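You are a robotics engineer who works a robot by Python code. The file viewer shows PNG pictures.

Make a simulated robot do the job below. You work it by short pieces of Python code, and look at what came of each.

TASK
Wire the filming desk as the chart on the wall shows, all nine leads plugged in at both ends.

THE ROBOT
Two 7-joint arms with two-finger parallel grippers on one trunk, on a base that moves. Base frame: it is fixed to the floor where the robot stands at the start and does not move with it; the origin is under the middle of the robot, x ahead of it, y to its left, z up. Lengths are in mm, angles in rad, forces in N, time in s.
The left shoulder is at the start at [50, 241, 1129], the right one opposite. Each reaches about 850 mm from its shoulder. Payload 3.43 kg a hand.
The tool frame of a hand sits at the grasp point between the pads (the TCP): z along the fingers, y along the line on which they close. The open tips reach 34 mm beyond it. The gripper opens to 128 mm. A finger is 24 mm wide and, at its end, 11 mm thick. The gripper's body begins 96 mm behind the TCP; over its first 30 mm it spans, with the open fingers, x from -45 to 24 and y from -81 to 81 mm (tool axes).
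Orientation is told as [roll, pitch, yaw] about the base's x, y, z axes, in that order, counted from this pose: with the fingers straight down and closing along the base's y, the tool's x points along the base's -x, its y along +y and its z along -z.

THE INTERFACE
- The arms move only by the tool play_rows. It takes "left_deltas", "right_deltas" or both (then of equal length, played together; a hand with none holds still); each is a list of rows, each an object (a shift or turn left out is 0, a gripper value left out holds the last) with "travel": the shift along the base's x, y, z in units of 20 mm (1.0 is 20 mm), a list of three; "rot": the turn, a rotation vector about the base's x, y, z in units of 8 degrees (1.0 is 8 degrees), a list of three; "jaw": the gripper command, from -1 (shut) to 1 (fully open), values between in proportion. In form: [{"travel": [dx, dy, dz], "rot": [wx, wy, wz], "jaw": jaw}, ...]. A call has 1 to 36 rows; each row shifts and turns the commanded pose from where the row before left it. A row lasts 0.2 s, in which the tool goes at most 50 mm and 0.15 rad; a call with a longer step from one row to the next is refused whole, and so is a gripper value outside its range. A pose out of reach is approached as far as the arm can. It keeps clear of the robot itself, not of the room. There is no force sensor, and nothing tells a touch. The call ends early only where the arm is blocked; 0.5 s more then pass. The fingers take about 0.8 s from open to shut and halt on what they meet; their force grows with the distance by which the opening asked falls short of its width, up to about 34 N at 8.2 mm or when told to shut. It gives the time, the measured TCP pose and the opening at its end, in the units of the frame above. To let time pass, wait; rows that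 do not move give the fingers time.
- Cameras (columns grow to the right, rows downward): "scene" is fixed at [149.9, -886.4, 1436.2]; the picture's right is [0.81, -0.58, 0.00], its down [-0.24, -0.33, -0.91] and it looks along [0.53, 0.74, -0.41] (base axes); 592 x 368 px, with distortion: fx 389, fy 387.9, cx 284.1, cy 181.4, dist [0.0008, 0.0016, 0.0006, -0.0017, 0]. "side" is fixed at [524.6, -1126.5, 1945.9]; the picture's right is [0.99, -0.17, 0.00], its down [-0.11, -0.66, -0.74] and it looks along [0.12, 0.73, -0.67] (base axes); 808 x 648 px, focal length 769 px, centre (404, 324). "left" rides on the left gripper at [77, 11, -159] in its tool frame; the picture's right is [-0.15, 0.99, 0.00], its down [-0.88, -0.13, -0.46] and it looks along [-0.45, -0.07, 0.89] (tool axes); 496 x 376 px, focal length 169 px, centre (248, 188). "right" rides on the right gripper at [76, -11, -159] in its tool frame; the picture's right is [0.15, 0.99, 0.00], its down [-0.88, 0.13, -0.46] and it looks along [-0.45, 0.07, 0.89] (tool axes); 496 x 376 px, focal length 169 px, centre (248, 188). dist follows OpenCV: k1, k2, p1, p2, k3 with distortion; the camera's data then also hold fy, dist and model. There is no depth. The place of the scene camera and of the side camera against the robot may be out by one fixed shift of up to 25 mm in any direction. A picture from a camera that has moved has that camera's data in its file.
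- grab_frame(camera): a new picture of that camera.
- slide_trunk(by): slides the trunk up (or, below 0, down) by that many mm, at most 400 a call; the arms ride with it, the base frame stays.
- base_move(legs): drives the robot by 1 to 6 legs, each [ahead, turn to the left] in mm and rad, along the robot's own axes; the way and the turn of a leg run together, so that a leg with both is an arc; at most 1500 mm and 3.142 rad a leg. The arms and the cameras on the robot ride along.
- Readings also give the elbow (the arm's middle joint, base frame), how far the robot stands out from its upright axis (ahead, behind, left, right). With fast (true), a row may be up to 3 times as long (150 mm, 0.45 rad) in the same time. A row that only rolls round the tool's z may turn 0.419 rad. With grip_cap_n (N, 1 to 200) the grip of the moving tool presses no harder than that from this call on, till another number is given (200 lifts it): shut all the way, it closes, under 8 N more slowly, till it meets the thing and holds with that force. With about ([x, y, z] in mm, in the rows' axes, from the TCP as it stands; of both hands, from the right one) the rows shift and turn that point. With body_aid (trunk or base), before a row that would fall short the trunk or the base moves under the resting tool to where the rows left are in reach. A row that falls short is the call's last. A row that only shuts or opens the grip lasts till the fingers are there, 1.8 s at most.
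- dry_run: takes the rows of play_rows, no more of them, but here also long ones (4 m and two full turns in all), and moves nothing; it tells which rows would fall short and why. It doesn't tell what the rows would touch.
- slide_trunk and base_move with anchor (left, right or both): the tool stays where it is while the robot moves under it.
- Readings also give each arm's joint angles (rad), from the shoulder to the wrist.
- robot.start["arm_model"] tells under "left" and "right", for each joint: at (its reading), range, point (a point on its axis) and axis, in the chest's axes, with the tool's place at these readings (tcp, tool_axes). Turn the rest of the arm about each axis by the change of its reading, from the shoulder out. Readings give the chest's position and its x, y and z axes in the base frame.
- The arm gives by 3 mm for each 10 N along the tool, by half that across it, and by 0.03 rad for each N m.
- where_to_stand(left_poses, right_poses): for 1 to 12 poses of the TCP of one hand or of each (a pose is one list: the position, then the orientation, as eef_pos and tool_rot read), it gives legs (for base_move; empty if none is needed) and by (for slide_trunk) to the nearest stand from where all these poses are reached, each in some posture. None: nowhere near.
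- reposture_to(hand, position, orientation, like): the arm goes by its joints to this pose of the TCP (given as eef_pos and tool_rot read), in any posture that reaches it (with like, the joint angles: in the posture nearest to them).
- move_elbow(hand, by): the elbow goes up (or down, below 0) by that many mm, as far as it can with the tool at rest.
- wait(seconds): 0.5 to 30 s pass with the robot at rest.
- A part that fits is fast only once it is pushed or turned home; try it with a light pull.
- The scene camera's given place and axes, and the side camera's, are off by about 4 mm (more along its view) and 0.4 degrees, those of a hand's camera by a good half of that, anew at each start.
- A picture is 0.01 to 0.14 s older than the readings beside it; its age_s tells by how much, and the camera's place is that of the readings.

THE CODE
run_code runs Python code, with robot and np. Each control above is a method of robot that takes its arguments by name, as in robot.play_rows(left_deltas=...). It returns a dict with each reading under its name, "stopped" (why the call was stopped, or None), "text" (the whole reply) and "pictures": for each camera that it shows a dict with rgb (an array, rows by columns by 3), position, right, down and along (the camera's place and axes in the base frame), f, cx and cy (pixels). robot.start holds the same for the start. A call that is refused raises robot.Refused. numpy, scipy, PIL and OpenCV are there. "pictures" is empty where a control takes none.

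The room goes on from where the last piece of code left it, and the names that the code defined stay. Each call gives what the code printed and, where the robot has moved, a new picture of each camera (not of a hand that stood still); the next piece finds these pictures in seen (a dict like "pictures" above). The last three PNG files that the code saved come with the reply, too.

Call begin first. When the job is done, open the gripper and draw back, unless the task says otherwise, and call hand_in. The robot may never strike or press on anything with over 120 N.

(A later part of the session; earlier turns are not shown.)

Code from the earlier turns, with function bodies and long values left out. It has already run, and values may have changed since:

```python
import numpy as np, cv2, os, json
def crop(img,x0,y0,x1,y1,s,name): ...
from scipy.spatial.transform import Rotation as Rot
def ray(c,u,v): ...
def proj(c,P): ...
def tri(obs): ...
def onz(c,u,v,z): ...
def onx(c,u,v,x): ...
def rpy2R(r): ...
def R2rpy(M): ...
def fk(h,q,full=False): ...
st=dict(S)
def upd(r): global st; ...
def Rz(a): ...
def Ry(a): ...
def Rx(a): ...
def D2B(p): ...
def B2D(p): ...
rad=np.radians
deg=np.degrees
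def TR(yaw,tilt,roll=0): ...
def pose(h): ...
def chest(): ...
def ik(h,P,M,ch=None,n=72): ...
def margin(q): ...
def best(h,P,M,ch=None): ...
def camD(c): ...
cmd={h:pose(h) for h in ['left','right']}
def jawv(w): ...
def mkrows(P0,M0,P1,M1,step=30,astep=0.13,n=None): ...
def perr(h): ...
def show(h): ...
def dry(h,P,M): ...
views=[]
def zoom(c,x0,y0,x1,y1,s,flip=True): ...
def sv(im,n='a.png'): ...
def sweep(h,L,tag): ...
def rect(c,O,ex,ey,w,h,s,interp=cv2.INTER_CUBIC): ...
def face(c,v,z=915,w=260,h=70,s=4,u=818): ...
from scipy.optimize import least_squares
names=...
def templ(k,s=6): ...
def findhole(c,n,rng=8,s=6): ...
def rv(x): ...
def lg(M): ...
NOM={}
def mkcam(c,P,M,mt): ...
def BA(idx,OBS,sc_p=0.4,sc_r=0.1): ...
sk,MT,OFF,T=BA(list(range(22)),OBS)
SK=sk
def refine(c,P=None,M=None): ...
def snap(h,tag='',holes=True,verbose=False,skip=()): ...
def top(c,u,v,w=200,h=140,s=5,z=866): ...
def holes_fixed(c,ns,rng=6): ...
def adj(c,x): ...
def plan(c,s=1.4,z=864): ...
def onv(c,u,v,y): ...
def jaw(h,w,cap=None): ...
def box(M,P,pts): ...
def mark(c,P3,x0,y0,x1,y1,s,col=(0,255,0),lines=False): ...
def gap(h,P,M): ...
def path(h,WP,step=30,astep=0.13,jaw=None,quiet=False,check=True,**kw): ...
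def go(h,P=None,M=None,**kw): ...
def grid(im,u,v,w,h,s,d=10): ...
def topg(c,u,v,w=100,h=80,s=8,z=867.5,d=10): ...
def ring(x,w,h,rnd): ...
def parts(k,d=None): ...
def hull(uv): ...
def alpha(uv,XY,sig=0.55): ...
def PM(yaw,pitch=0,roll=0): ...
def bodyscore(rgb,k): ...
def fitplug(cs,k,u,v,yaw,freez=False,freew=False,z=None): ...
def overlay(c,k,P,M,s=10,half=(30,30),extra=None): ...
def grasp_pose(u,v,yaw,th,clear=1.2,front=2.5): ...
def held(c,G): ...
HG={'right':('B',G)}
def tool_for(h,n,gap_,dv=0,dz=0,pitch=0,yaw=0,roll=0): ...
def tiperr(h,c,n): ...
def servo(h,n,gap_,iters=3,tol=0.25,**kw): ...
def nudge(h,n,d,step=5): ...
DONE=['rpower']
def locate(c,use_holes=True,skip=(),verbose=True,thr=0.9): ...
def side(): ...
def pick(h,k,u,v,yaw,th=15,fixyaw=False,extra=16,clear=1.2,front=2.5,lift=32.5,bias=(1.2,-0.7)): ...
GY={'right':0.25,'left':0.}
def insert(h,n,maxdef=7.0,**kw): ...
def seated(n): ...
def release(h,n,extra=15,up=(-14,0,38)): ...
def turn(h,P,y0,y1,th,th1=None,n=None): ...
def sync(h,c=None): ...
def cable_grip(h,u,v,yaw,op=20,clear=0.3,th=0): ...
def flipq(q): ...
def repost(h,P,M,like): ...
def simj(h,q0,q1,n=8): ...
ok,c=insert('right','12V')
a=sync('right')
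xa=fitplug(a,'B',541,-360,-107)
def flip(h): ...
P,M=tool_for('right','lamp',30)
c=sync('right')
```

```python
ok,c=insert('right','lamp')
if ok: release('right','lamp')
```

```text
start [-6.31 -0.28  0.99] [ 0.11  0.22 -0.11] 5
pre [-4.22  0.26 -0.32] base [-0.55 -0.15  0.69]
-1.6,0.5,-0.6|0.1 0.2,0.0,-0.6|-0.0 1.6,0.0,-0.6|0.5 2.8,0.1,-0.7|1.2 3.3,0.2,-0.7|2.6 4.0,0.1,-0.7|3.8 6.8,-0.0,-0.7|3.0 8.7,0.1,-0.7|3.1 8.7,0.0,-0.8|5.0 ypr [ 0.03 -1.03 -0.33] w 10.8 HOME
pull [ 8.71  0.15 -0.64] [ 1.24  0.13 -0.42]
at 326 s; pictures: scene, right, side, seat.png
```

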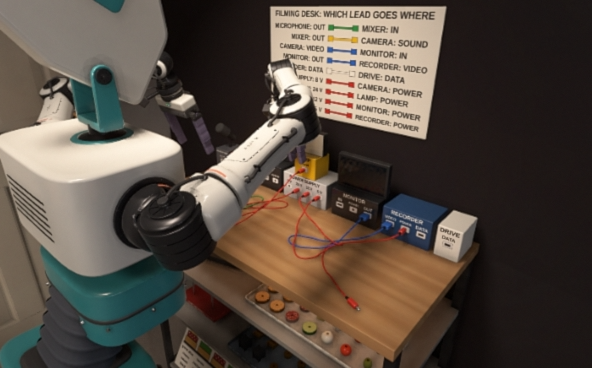

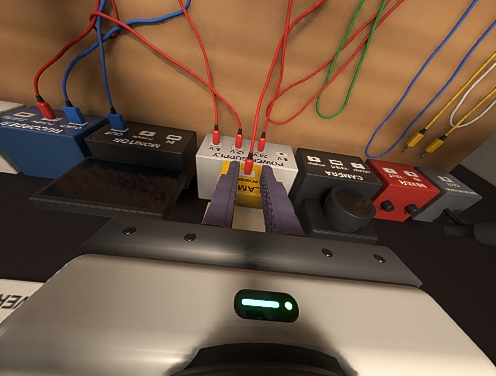

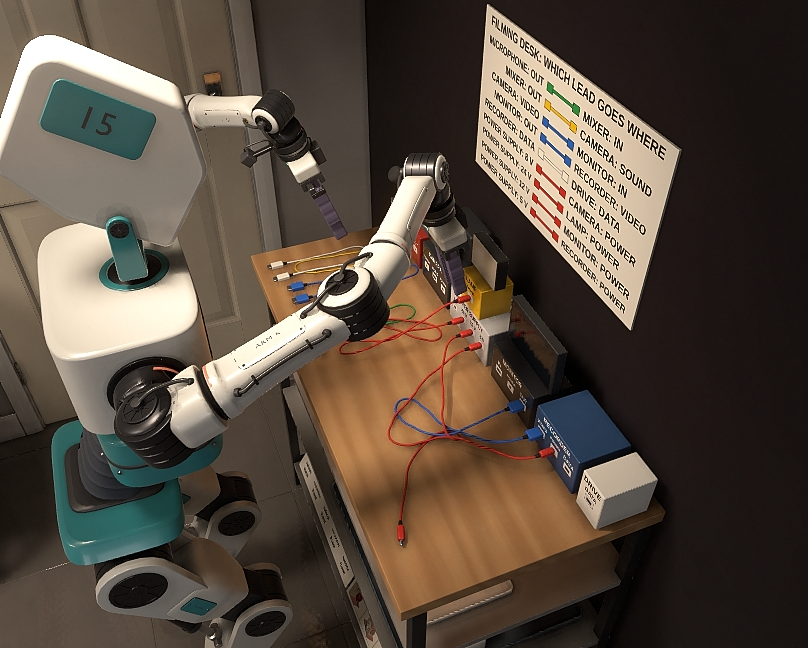

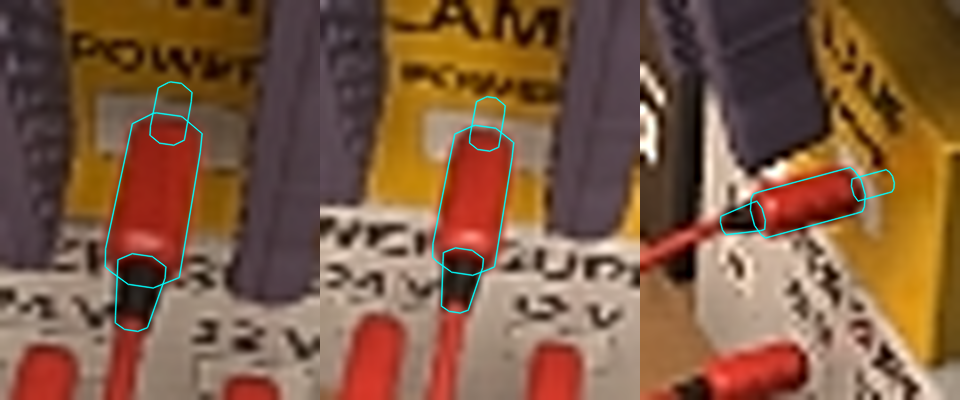

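```python
refv={'mic':12,'mixin':14,'mixout':14,'csound':16,'cvideo':16,'cpower':16,'8V':18,'24V':18,'12V':8,'5V':8,'min':6,'mpower':6,'mout':4,'rvideo':4,'rpower':4,'rdata':2,'ddata':2,'lamp':19}
LM={}
def gray(c,O,w,h,s=4): return rect(c,O,[0,-1,0],[0,0,-1],w,h,s).astype(np.float32).mean(2)
def addlm(name,O,w,h,iv): LM[name]=[np.array(O,float),w,h,gray(views[iv],O,w,h),iv]
def findlm(c,name,rng=4,s=4):
    O,w,h,T_,_=LM[name];uv=proj(c,O)
    if (O-c['position'])@c['along']<50 or not(25<uv[0]<470 and 12<uv[1]<260) or np.linalg.norm(O-c['position'])>340: return None
    r=cv2.matchTemplate(gray(c,O,w+2*rng,h+2*rng),T_,cv2.TM_CCOEFF_NORMED);j,i=np.unravel_index(r.argmax(),r.shape)
    if not(0<i<r.shape[1]-1 and 0<j<r.shape[0]-1): return None
    f=lambda a,b,c_:(a-c_)/(2*(a-2*b+c_))
    P=O+np.array([0,-((i+f(*r[j,i-1:i+2]))/s-rng),-((j+f(*r[j-1:j+2,i]))/s-rng)]);return r[j,i],P,proj(c,P)
for n in names: addlm('L'+n,SK[n]+[0,0,17],22 if n in('mixin','min','8V','5V') else 28,14,refv[n])
addlm('Tdrive',SK['ddata']+[0,0,35],44,16,2);addlm('Trec1',SK['rpower']+[0,22,35],36,16,0);addlm('Trec2',SK['rpower']+[0,-22,35],36,16,0)
addlm('Tmon1',SK['mpower']+[0,18,35],36,16,6);addlm('Tmon2',SK['mpower']+[0,-18,35],36,16,6);addlm('Tps1',SK['24V']+[0,15,35],40,16,18);addlm('Tps2',SK['12V']+[0,-8,35],40,16,18)
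addlm('Tcam1',SK['cvideo']+[0,17,40],34,16,16);addlm('Tcam2',SK['cvideo']+[0,-17,40],34,16,16);addlm('Tmix',SK['mixin']+[0,-22,35],50,16,14);addlm('Tmic',SK['mic']+[0,0,35],50,14,12)
for name in list(LM):
    ob=[]
    for c in views[:22]:
        r=findlm(c,name)
        if r and r[0]>0.85: ob.append((c,*r[2]))
    if len(ob)<3: print(name,'few',len(ob));continue
    P,res=tri(ob);d=P-LM[name][0];print(name,len(ob),d,'rms %.2f'%np.std(res))
    iv=LM[name][4];O=onx(views[iv],*proj(views[iv],LM[name][0]),P[0]);addlm(name,O,LM[name][1],LM[name][2],iv)
ims=[np.clip(v[3],0,255).astype(np.uint8) for v in LM.values()];ims=[np.pad(i,((0,70-i.shape[0]),(0,205-i.shape[1]))) for i in ims]+[np.zeros((70,205),np.uint8)]
sv(np.vstack([np.hstack(ims[i:i+6]) for i in range(0,30,6)]))
```

```text
Lmic 5 [ 0.23 -0.02 -0.22] rms 0.04
Lmixin 7 [ 0.35 -0.09 -0.24] rms 0.07
Lmixout 4 [ 0.43 -0.15 -0.28] rms 0.00
Lcsound 6 [ 0.31  0.04 -0.26] rms 0.00
Lcvideo 3 [ 0.48 -0.01 -0.35] rms 0.00
Lcpower 5 [ 0.3  -0.11 -0.16] rms 0.06
L8V 9 [ 0.33  0.03 -0.15] rms 0.05
L24V 7 [ 0.34 -0.01 -0.2 ] rms 0.03
L12V 6 [ 0.45  0.03 -0.33] rms 0.05
L5V 7 [ 0.38 -0.02 -0.3 ] rms 0.03
Lmin 8 [ 0.33  0.13 -0.14] rms 0.06
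Lmpower 3 [ 0.37  0.02 -0.21] rms 0.00
Lmout 6 [ 0.36  0.15 -0.23] rms 0.06
Lrvideo few 2
Lrpower 5 [ 0.37 -0.18 -0.31] rms 0.06
Lrdata 5 [ 0.31  0.02 -0.3 ] rms 0.04
Lddata few 2
Llamp few 1
Tdrive few 2
Trec1 4 [ 0.34 -0.01 -0.34] rms 0.05
Trec2 6 [ 0.42 -0.06 -0.35] rms 0.04
Tmon1 7 [ 0.32  0.05 -0.15] rms 0.05
Tmon2 8 [ 0.5  -0.02 -0.33] rms 0.06
Tps1 6 [ 0.3  -0.05 -0.21] rms 0.05
Tps2 6 [ 0.42 -0.17 -0.24] rms 0.03
Tcam1 8 [ 0.31  0.03 -0.24] rms 0.03
Tcam2 8 [ 0.38 -0.11 -0.2 ] rms 0.06
Tmix 3 [ 0.52 -0.09 -0.31] rms 0.00
Tmic 4 [ 0.36 -0.11 -0.25] rms 0.05
at 326 s; pictures: a.png
```

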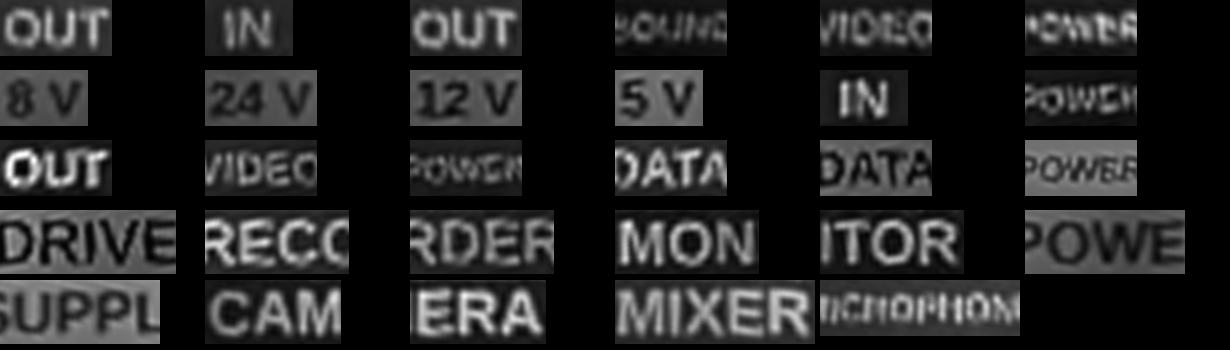

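```python
for name in ['Lrvideo','Lddata','Llamp','Tdrive']:
    iv=LM[name][4];O=onx(views[iv],*proj(views[iv],LM[name][0]),LM[name][0][0]+0.37);addlm(name,O,LM[name][1],LM[name][2],iv)
def locate(c,use_holes=True,skip=(),verbose=True,thr=0.9):
    h=c['cam'];Pr,Rr=c['raw']
    M2=Rr@NOM[h][1].T;M=Rot.from_matrix([c['tcp'][1],M2]).mean().as_matrix()
    P=(c['tcp'][0]+Pr-M@NOM[h][0])/2
    refine(c,P,M);c['nh']=0
    if not use_holes: return c
    ob=[]
    for n in names:
        if n in skip or n in DONE: continue
        r=findhole(c,n,rng=4)
        if r and r[0]>thr: ob.append((n,r[2],SK[n],0.06))
    for n in LM:
        r=findlm(c,n)
        if r and r[0]>0.82: ob.append((n,r[2],LM[n][0],0.09))
    for it in range(6):
        if not ob: break
        A=np.array([o[2] for o in ob]);U=np.array([o[1] for o in ob]);sg=np.array([o[3] for o in ob])[:,None]
        def res(x): return np.r_[((proj(mkcam(c,P+x[:3],rv(rad(x[3:]))@M,MT[h]),A)-U)/sg).ravel(),x[:3]/0.5,x[3:]/0.055]
        s=least_squares(res,np.zeros(6),loss='soft_l1');e=np.abs(res(s.x)[:-6]).reshape(-1,2).max(1)
        if e.max()>4: ob.pop(int(e.argmax()));continue
        refine(c,P+s.x[:3],rv(rad(s.x[3:]))@M);c['nh']=len(ob)
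        if verbose: print('loc',h,[o[0] for o in ob],'dx',s.x,'emax %.1f'%e.max())
        break
    return c
go('right',[690,-230,1070],TR(0,15),quiet=True)
c=snap('right',verbose=True)
path('right',[([600,-480,1040],TR(0,15))],quiet=True,jaw=50)
path('right',turn('right',[512,-580,975],0,-112,15),quiet=True)
a=sync('right');xa=fitplug(a,'B',509,-588,-112);print(xa)
e=pick('right','B',xa[0],xa[1],xa[2],clear=0,bias=(1.6,-1.1))
P,M=tool_for('right','mpower',30)
go('right',[535,-565,985],None,step=15,quiet=True)
path('right',turn('right',[670,-450,1010],-112,0,15)+[(P+[-5,0,45],M),(P,M)],step=20,astep=0.12)
c=sync('right');print(c['nh']);sv(np.hstack([overlay(c,'B',*held(c,HG['right'][1]),s=8,half=(25,30)),overlay(side(),'B',*held(c,HG['right'][1]),s=8,half=(30,30))]))
```

```text
[ 508.63 -585.51 -108.14  867.5    11.  ]
fit [ 509.08 -584.55 -110.06] guess 508.632915354182 -585.5066265008508 -108.13679769096538
at grasp err [-1.13 -0.74 -0.9 ]
width 11.1
G [-2.09  0.25 32.21]
right P [ 739.16 -395.72  929.4 ] err [ 2.64  1.43 -1.29] [ 0.33 -0.13  0.  ] w 11.1 q [ 1.78  0.57 -1.79  1.48 -1.59  1.31 -2.22] m 0.70
15
at 344 s; pictures: scene, right, side, pick.png, a.png
```

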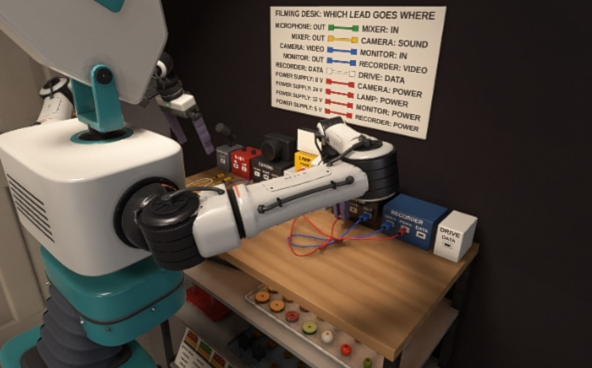

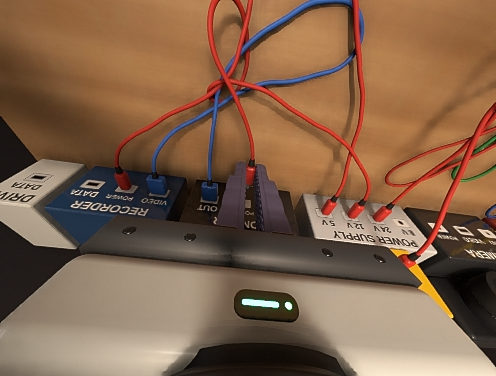

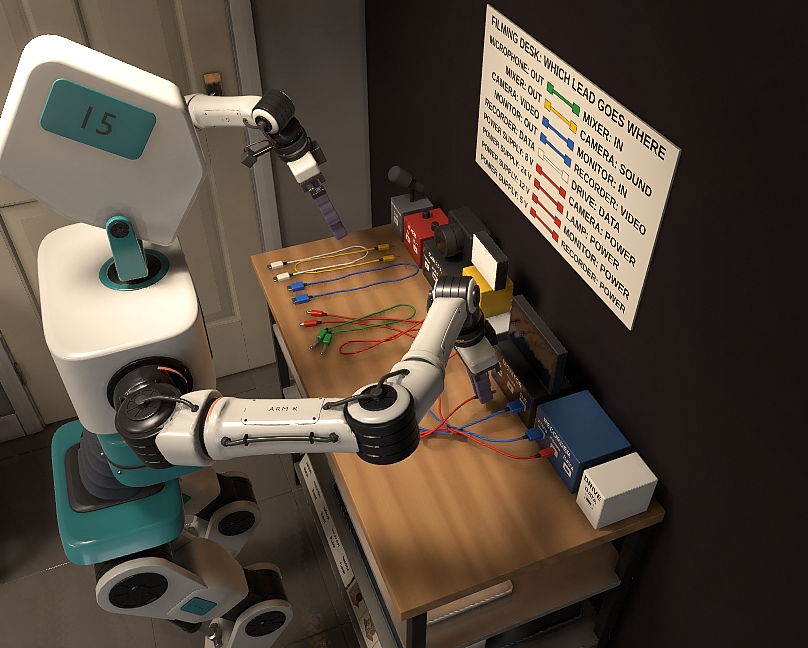

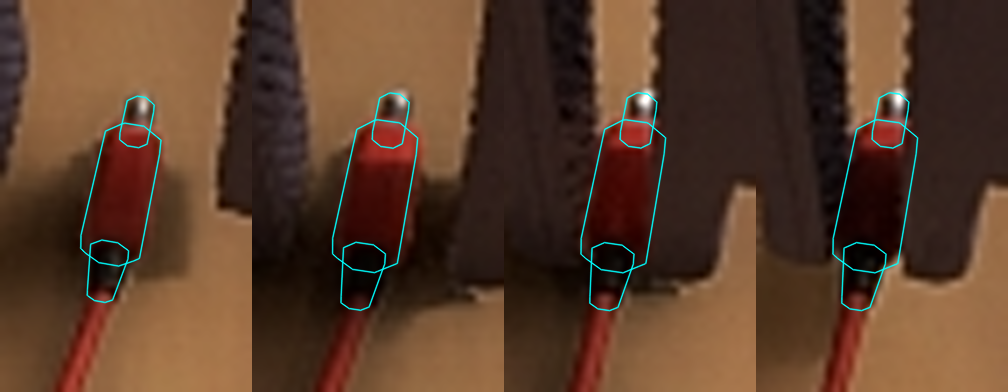

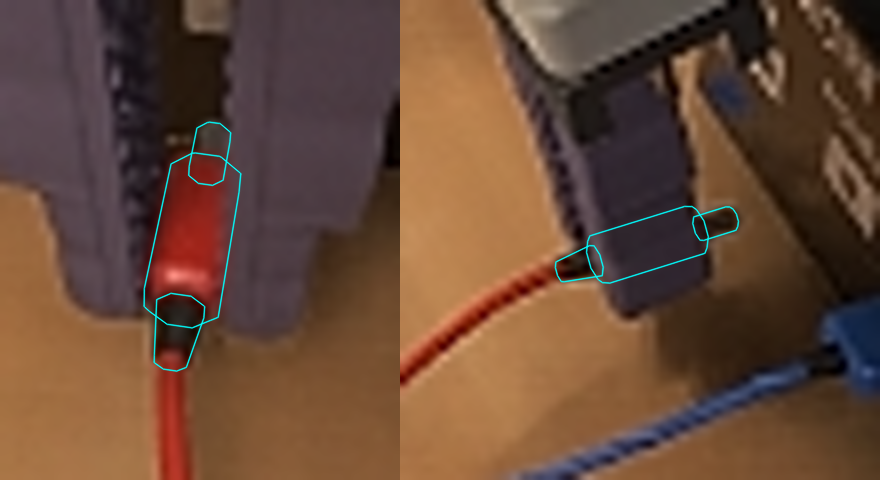

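```python
ok,c=insert('right','mpower')
if ok:
    release('right','mpower')
    go('right',[690,-420,1030],TR(0,15),quiet=True);go('right',[560,-560,1060],TR(0,20),quiet=True)
    go('left',[680,20,1030],TR(0,3),jaw=128);a=sync('left')
    sv(topg(a,620,0,w=440,h=300,s=2.6,d=20));sv(plan(side()),'b.png')
```

```text
start [-6.31 -0.53  0.4 ] [ 0.07  0.31 -0.08] 14
pre [-3.39 -0.56  0.4 ] base [-0.16 -0.81  0.44]
-1.0,0.1,0.2|-0.2 0.1,0.1,0.3|0.6 1.5,0.1,0.2|1.1 2.4,0.2,0.3|2.2 3.0,0.1,0.2|3.4 4.0,0.1,0.2|4.3 7.6,0.1,0.1|2.8 8.1,0.1,0.2|4.3 8.1,0.1,0.1|6.2 ypr [ 0.07 -0.67 -0.22] w 11.1 HOME
pull [8.13 0.1  0.22] [ 1.28 -0.04 -0.39]
left P [ 680.6   20.  1030.1] err [ 0.6 -0.   0.1] [ 0.11  0.14 -0.17] w 127.8 q [ 1.87  0.7  -1.58  1.43 -1.41  1.74 -2.42] m 0.27
at 358 s; pictures: scene, right, left, side, seat.png, a.png, b.png
```

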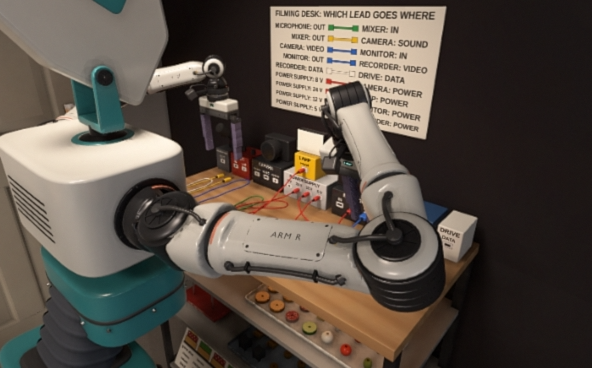

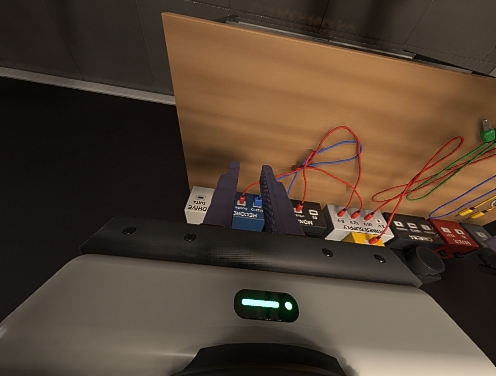

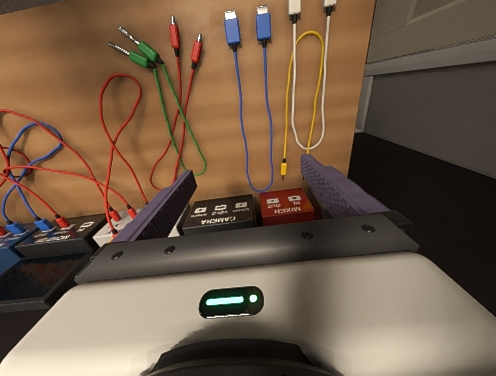

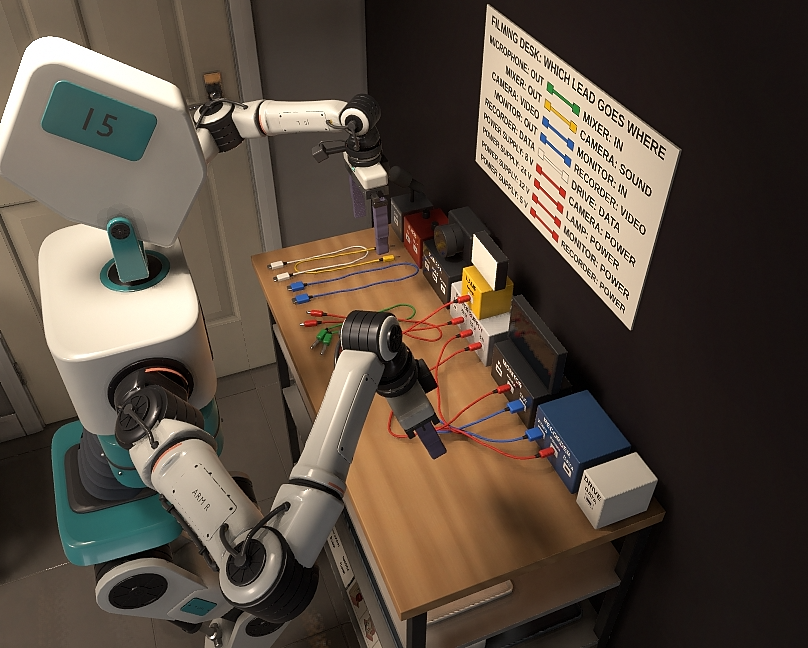

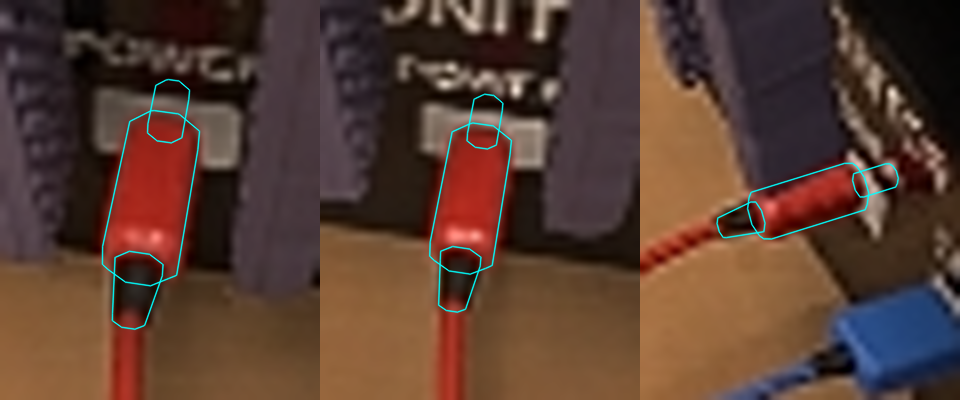

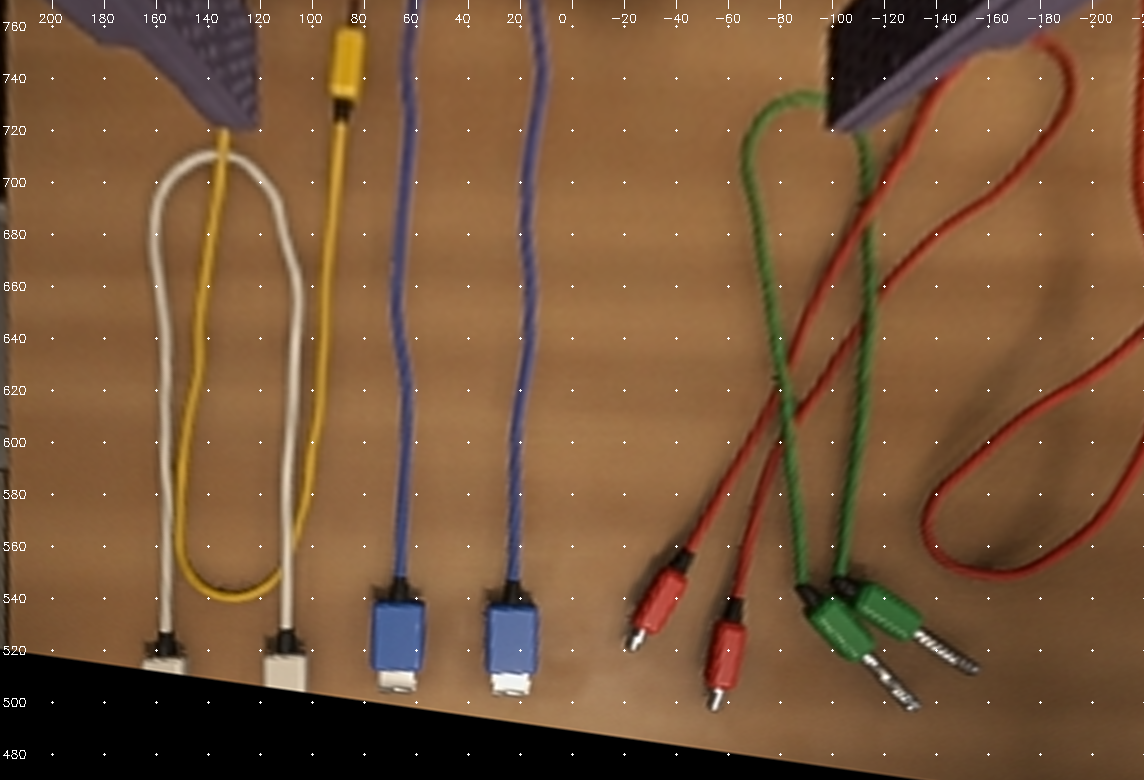

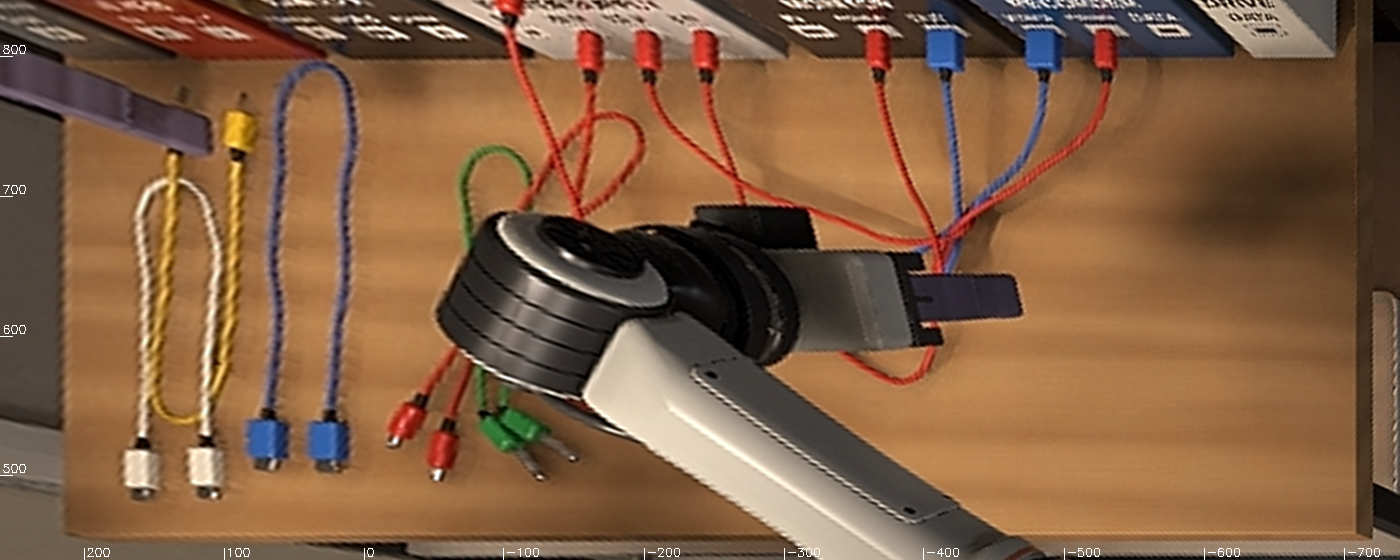

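```python
def feas(h,P,M,sgn,ch=None):
    q,el=ik(h,P,M,ch,n=180)
    ok=(np.sign(q[:,5])==sgn)&(el[:,2]>1020)&(q[:,2]<0)
    if not ok.any(): return None
    m=margin(q[ok]);i=m.argmax();return '%.2f(q7 %.1f)'%(m[i],q[ok][i,6])
cp,cR=chest();print(cp)
for dth,du in [(0,0),(-10,0),(-15,0),(-20,0),(0,40),(-10,30)]:
    ch=(cp+[du,0,0],Rz(rad(dth))@cR)
    print(dth,du,'min',feas('left',[775,-351,932],TR(0,15),-1,ch),'pickR',feas('left',*grasp_pose(525,23,-180,15),-1,ch),'pickL',feas('left',*grasp_pose(525,67,180,15),1,ch),'cvideo',feas('left',[772,-52,932],TR(0,18),1,ch),'Wl',feas('left',*grasp_pose(505,157,180,15),-1,ch),'park',feas('left',*grasp_pose(500,-330,-90,15),-1,ch),'mic',feas('left',[755,173,930],TR(0,30),1,ch), 'R ddata',feas('right',[775,-664,930],TR(0,15),1,ch))
```

```text
[ 153.39 -227.56 1128.9 ]
0 0 min None pickR 0.51(q7 -2.3) pickL 0.47(q7 0.8) cvideo 0.71(q7 -2.3) Wl 0.38(q7 -2.6) park 0.55(q7 0.1) mic 0.39(q7 -2.6) R ddata 0.04(q7 -3.0)
-10 0 min 0.25(q7 1.0) pickR 0.45(q7 -2.2) pickL 0.39(q7 0.8) cvideo 0.71(q7 -2.2) Wl 0.41(q7 -2.6) park 0.53(q7 0.2) mic 0.40(q7 -2.6) R ddata 0.06(q7 2.9)
-15 0 min 0.44(q7 1.1) pickR 0.40(q7 -2.2) pickL 0.43(q7 0.7) cvideo 0.69(q7 -2.2) Wl 0.40(q7 -2.6) park 0.45(q7 0.3) mic 0.43(q7 -2.6) R ddata 0.10(q7 2.9)
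-20 0 min 0.59(q7 1.2) pickR 0.33(q7 -2.3) pickL 0.36(q7 0.8) cvideo 0.66(q7 -2.1) Wl 0.38(q7 -2.6) park 0.37(q7 0.3) mic 0.41(q7 -2.6) R ddata None
0 40 min 0.01(q7 0.9) pickR 0.48(q7 -2.2) pickL 0.46(q7 0.8) cvideo 0.73(q7 -2.2) Wl 0.35(q7 -2.5) park 0.53(q7 0.2) mic 0.45(q7 -2.5) R ddata 0.14(q7 -2.9)
-10 30 min 0.34(q7 1.1) pickR 0.36(q7 -2.1) pickL 0.36(q7 0.9) cvideo 0.70(q7 -2.1) Wl 0.42(q7 -2.6) park 0.44(q7 0.3) mic 0.48(q7 -2.5) R ddata 0.05(q7 3.0)
at 358 s; pictures: none, as the robot has not moved
```

```python
xR=fitplug([a,views[26]],'H',525,23,180);xL=fitplug([a,views[26]],'H',526,67,180);print(xR,xL)
flip('left')
def base(legs):
    upd(robot.base_move(legs=legs))
    for h in cmd: cmd[h]=pose(h)
    print(chest()[0],deg(lg(chest()[1])),pose('left')[0],pose('right')[0],st['stands out'])
base([[0,-rad(15)]])
go('left',[660,0,1030],TR(0,5));a=sync('left');print(a['nh'])
c=snap('left',verbose=True);print(c['T'][0]-c['tcp'][0])
```

```text
[524.56  23.12 178.36 867.    19.2 ] [525.77  66.7  178.61 867.    19.2 ]
left P [ 559.78   64.73 1060.5 ] err [-0.22  0.73  0.5 ] [-0.05 -0.34 -0.02] w 127.8 q [ 1.88  1.2  -1.37  2.18  1.65 -1.71  0.97] m 0.30
[ 153.77 -227.24 1133.3 ] [  0.01   0.   -14.52] [ 622.13  -50.51 1059.9 ] [ 460.25 -654.35 1060.6 ] [433.0, 280.0, 588.0, 602.0]
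left P [ 659.35   -0.32 1030.7 ] err [-0.65 -0.32  0.7 ] [-0.34  0.25 -0.43] w 127.8 q [ 1.8   1.16 -1.44  1.84  1.7  -1.83  0.95] m 0.18
4
loc left ['mixin', 'cvideo', 'cpower', 'Tcam1'] dx [ 0.71  0.48 -1.2  -0.    0.    0.06] emax 0.8
[ 0.5   0.11 -1.2 ]
at 369 s; pictures: scene, right, left, side
```

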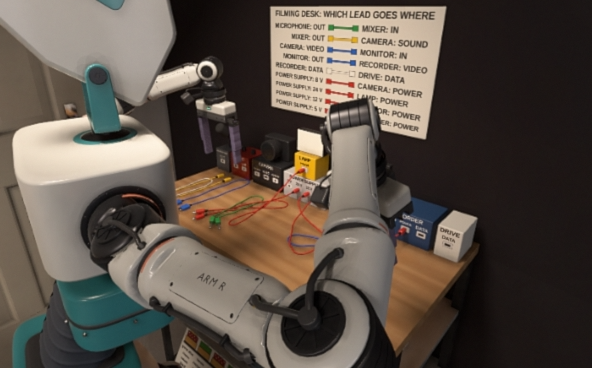

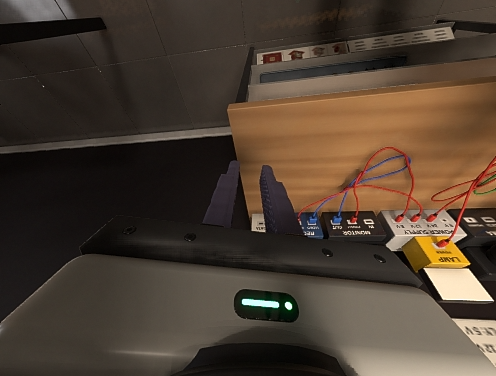

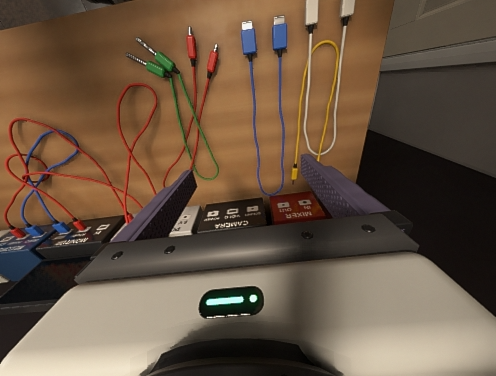

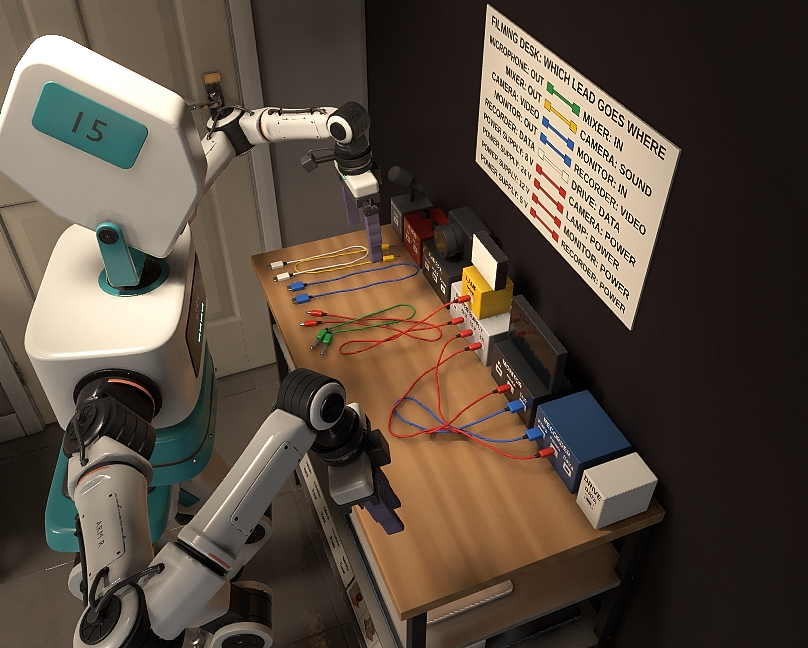

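```python
path('left',turn('left',[540,23,985],0,-181,5,15),jaw=50)
e=pick('left','H',xR[0],xR[1],-181.5,extra=12,clear=0.4,bias=(1.0,-0.8))
P,M=tool_for('left','min',30)
go('left',[545,15,990],None,step=15,quiet=True)
path('left',turn('left',[590,-130,1010],-181,-80,15),step=20,astep=0.12);s1=side()
path('left',turn('left',[650,-345,1010],-80,0,15),step=20,astep=0.12);s2=side()
sv(np.vstack([plan(s1,1.0),plan(s2,1.0)]))
```

```text
left P [538.48  22.72 986.5 ] err [-1.52 -0.28  1.5 ] [-0.22  0.36  0.35] w 49.6 q [ 1.57  1.33 -1.31  2.05  1.94 -1.94 -2.09] m 0.07
fit [ 525.58   26.33 -180.34] guess 524.5600999450276 23.119563296842582 -181.5
at grasp err [ 0.22 -2.51  0.1 ]
width 18.7
G [-1.75  0.   34.33]
left P [ 588.68 -130.19 1008.1 ] err [-1.32 -0.19 -1.9 ] [-0.41 -0.07  0.53] w 18.7 q [ 1.7   1.07 -1.35  2.1   1.81 -1.55 -0.07] m 0.42
left P [ 648.67 -343.41 1008.2 ] err [-1.33  1.59 -1.8 ] [ 0.11 -0.53  0.66] w 18.7 q [ 1.82  0.18 -1.56  1.47  1.54 -1.65  1.54] m 0.36
at 388 s; pictures: scene, left, side, pick.png, a.png
```

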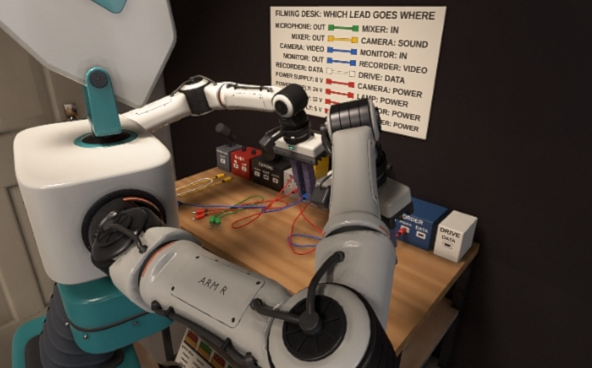

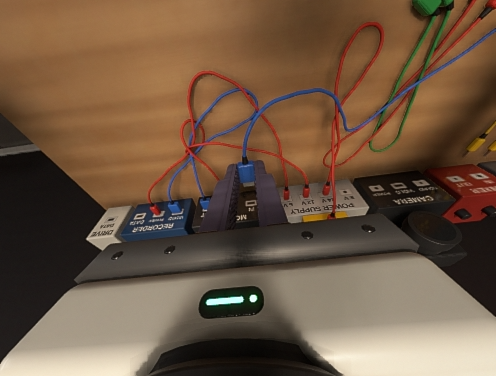

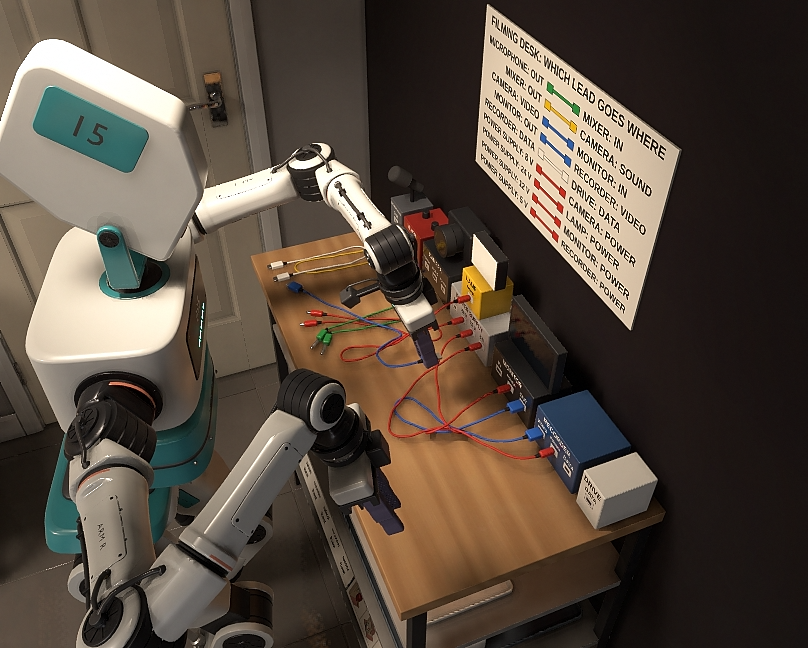

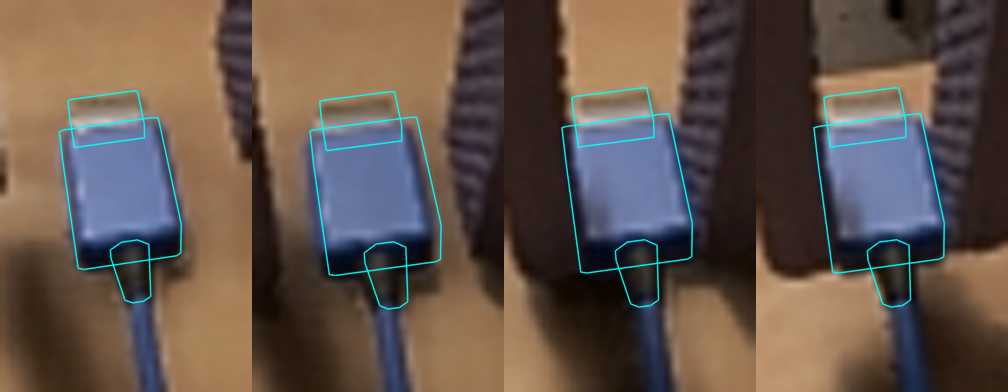

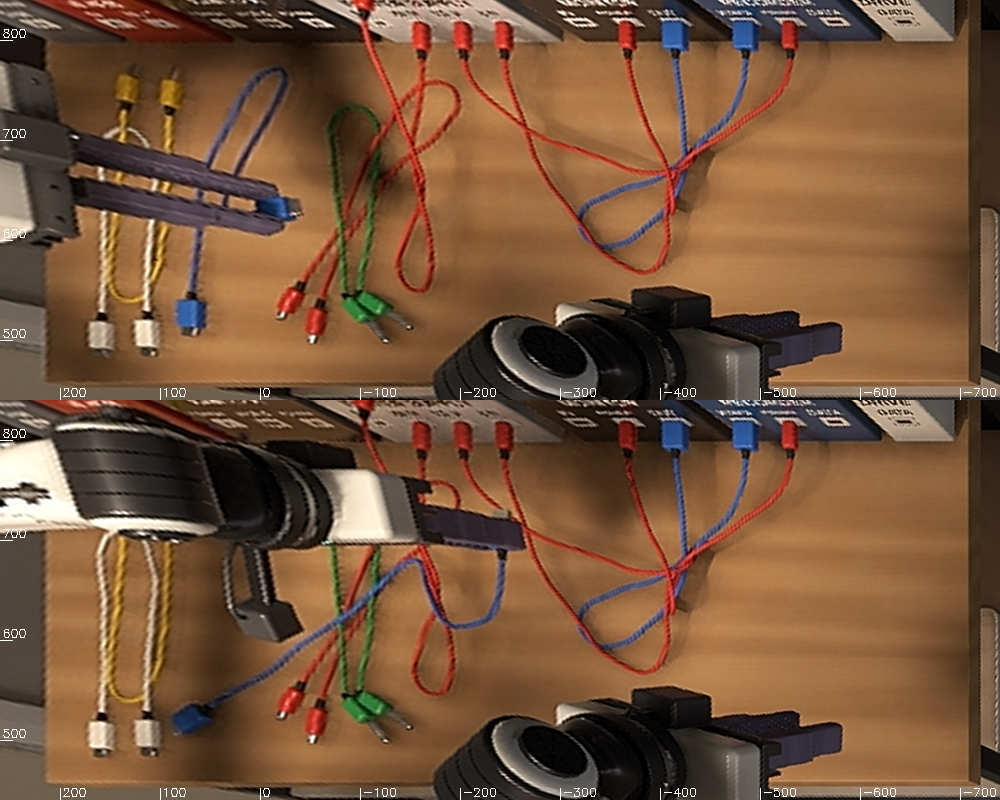

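```python
GY['left']=-0.35;HG['left'][1][0][1]=-0.35
P,M=tool_for('left','min',30)
path('left',[(P+[-10,0,45],M),(P,M)],step=15)
c=sync('left');print(c['nh']);sv(np.hstack([overlay(c,'H',*held(c,HG['left'][1]),s=8,half=(25,30)),overlay(side(),'H',*held(c,HG['left'][1]),s=8,half=(30,30))]))
sv(zoom(c,230,0,450,170,4),'b.png')
```

```text
left P [ 733.93 -349.11  931.8 ] err [-2.27  1.48 -0.99] [ 0.17 -0.47  0.3 ] w 18.7 q [ 1.68  0.11 -1.65  1.14  1.44 -1.48  1.29] m 0.51
12
at 390 s; pictures: scene, left, side, a.png, b.png
```

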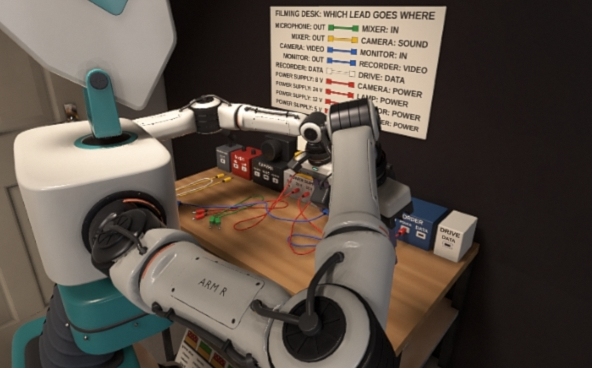

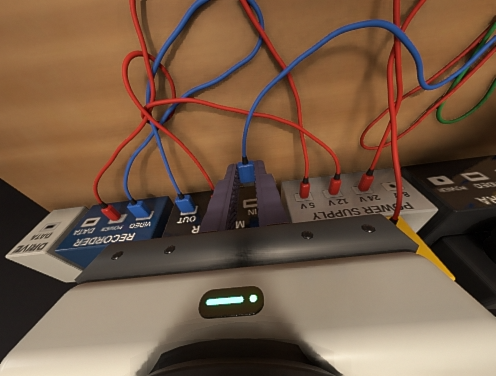

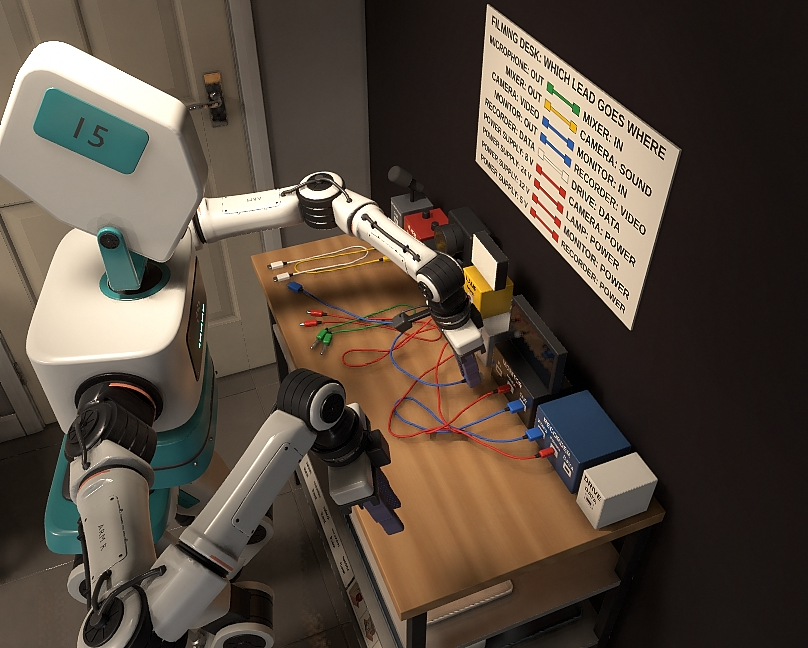

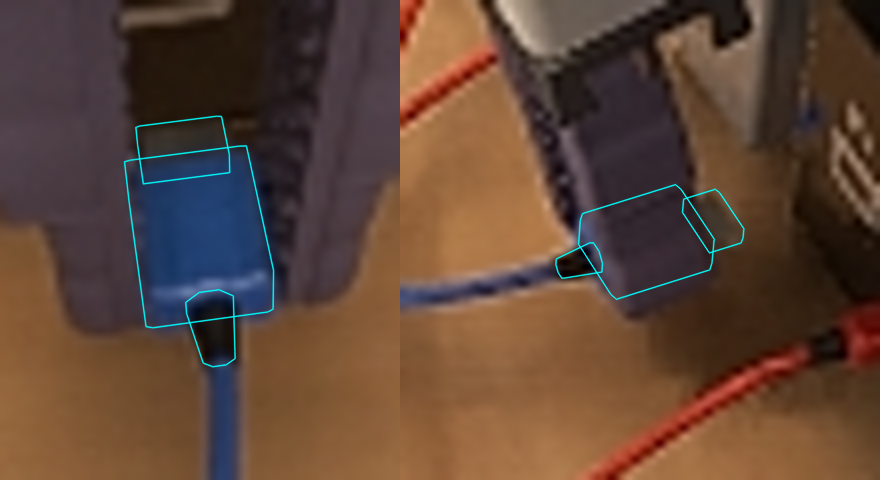

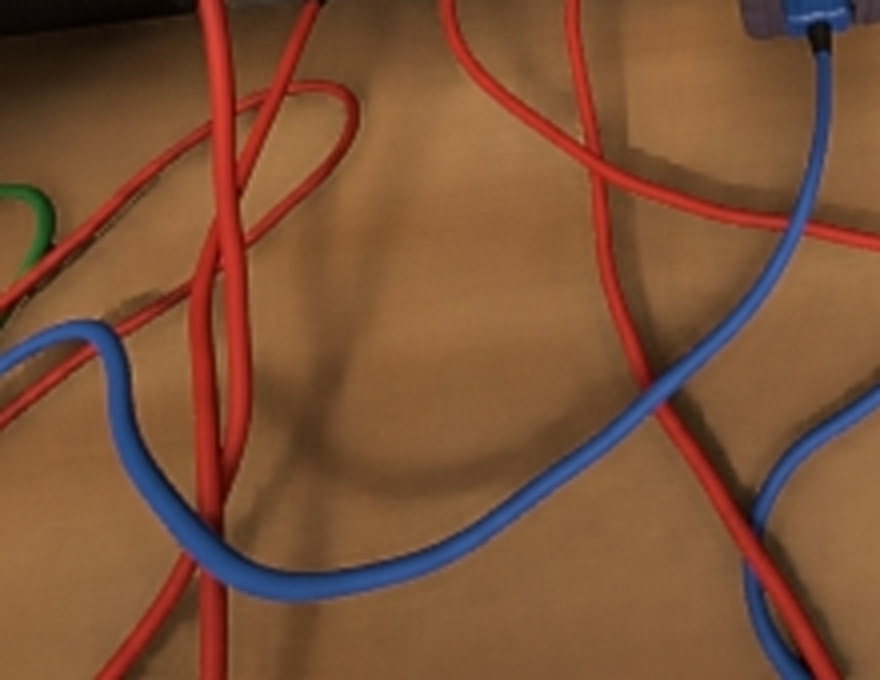

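```python
ok,c=insert('left','min')
if ok:
    release('left','min',extra=12)
    go('left',[660,-330,1040],TR(0,15),quiet=True);go('left',[640,-100,1050],TR(0,10),quiet=True,jaw=128)
    go('left',[650,0,1020],TR(0,5),quiet=True);a=sync('left')
    sv(topg(a,620,0,w=440,h=300,s=2.6,d=20))
```

```text
start [-5.49  0.64  0.35] [ 0.32 -0.13 -0.28] 11
pre [-4.1  -0.66 -0.01] base [0.5  0.3  0.39]
-1.2,-0.7,-0.1|-0.3 0.5,-0.2,0.4|-0.0 1.5,-0.4,0.5|0.9 2.5,-0.2,0.5|1.9 3.3,-0.1,0.5|2.9 4.5,0.2,0.5|3.6 4.9,0.1,0.5|5.1 5.6,0.1,0.4|6.3 8.9,0.1,0.4|5.1 9.6,0.2,0.3|6.3 9.6,0.2,0.3|8.1 ypr [ 0.26 -1.28  0.08] w 18.7 HOME
pull [9.59 0.18 0.44] [ 0.99  0.13 -0.52]
at 406 s; pictures: scene, left, side, seat.png, a.png
```

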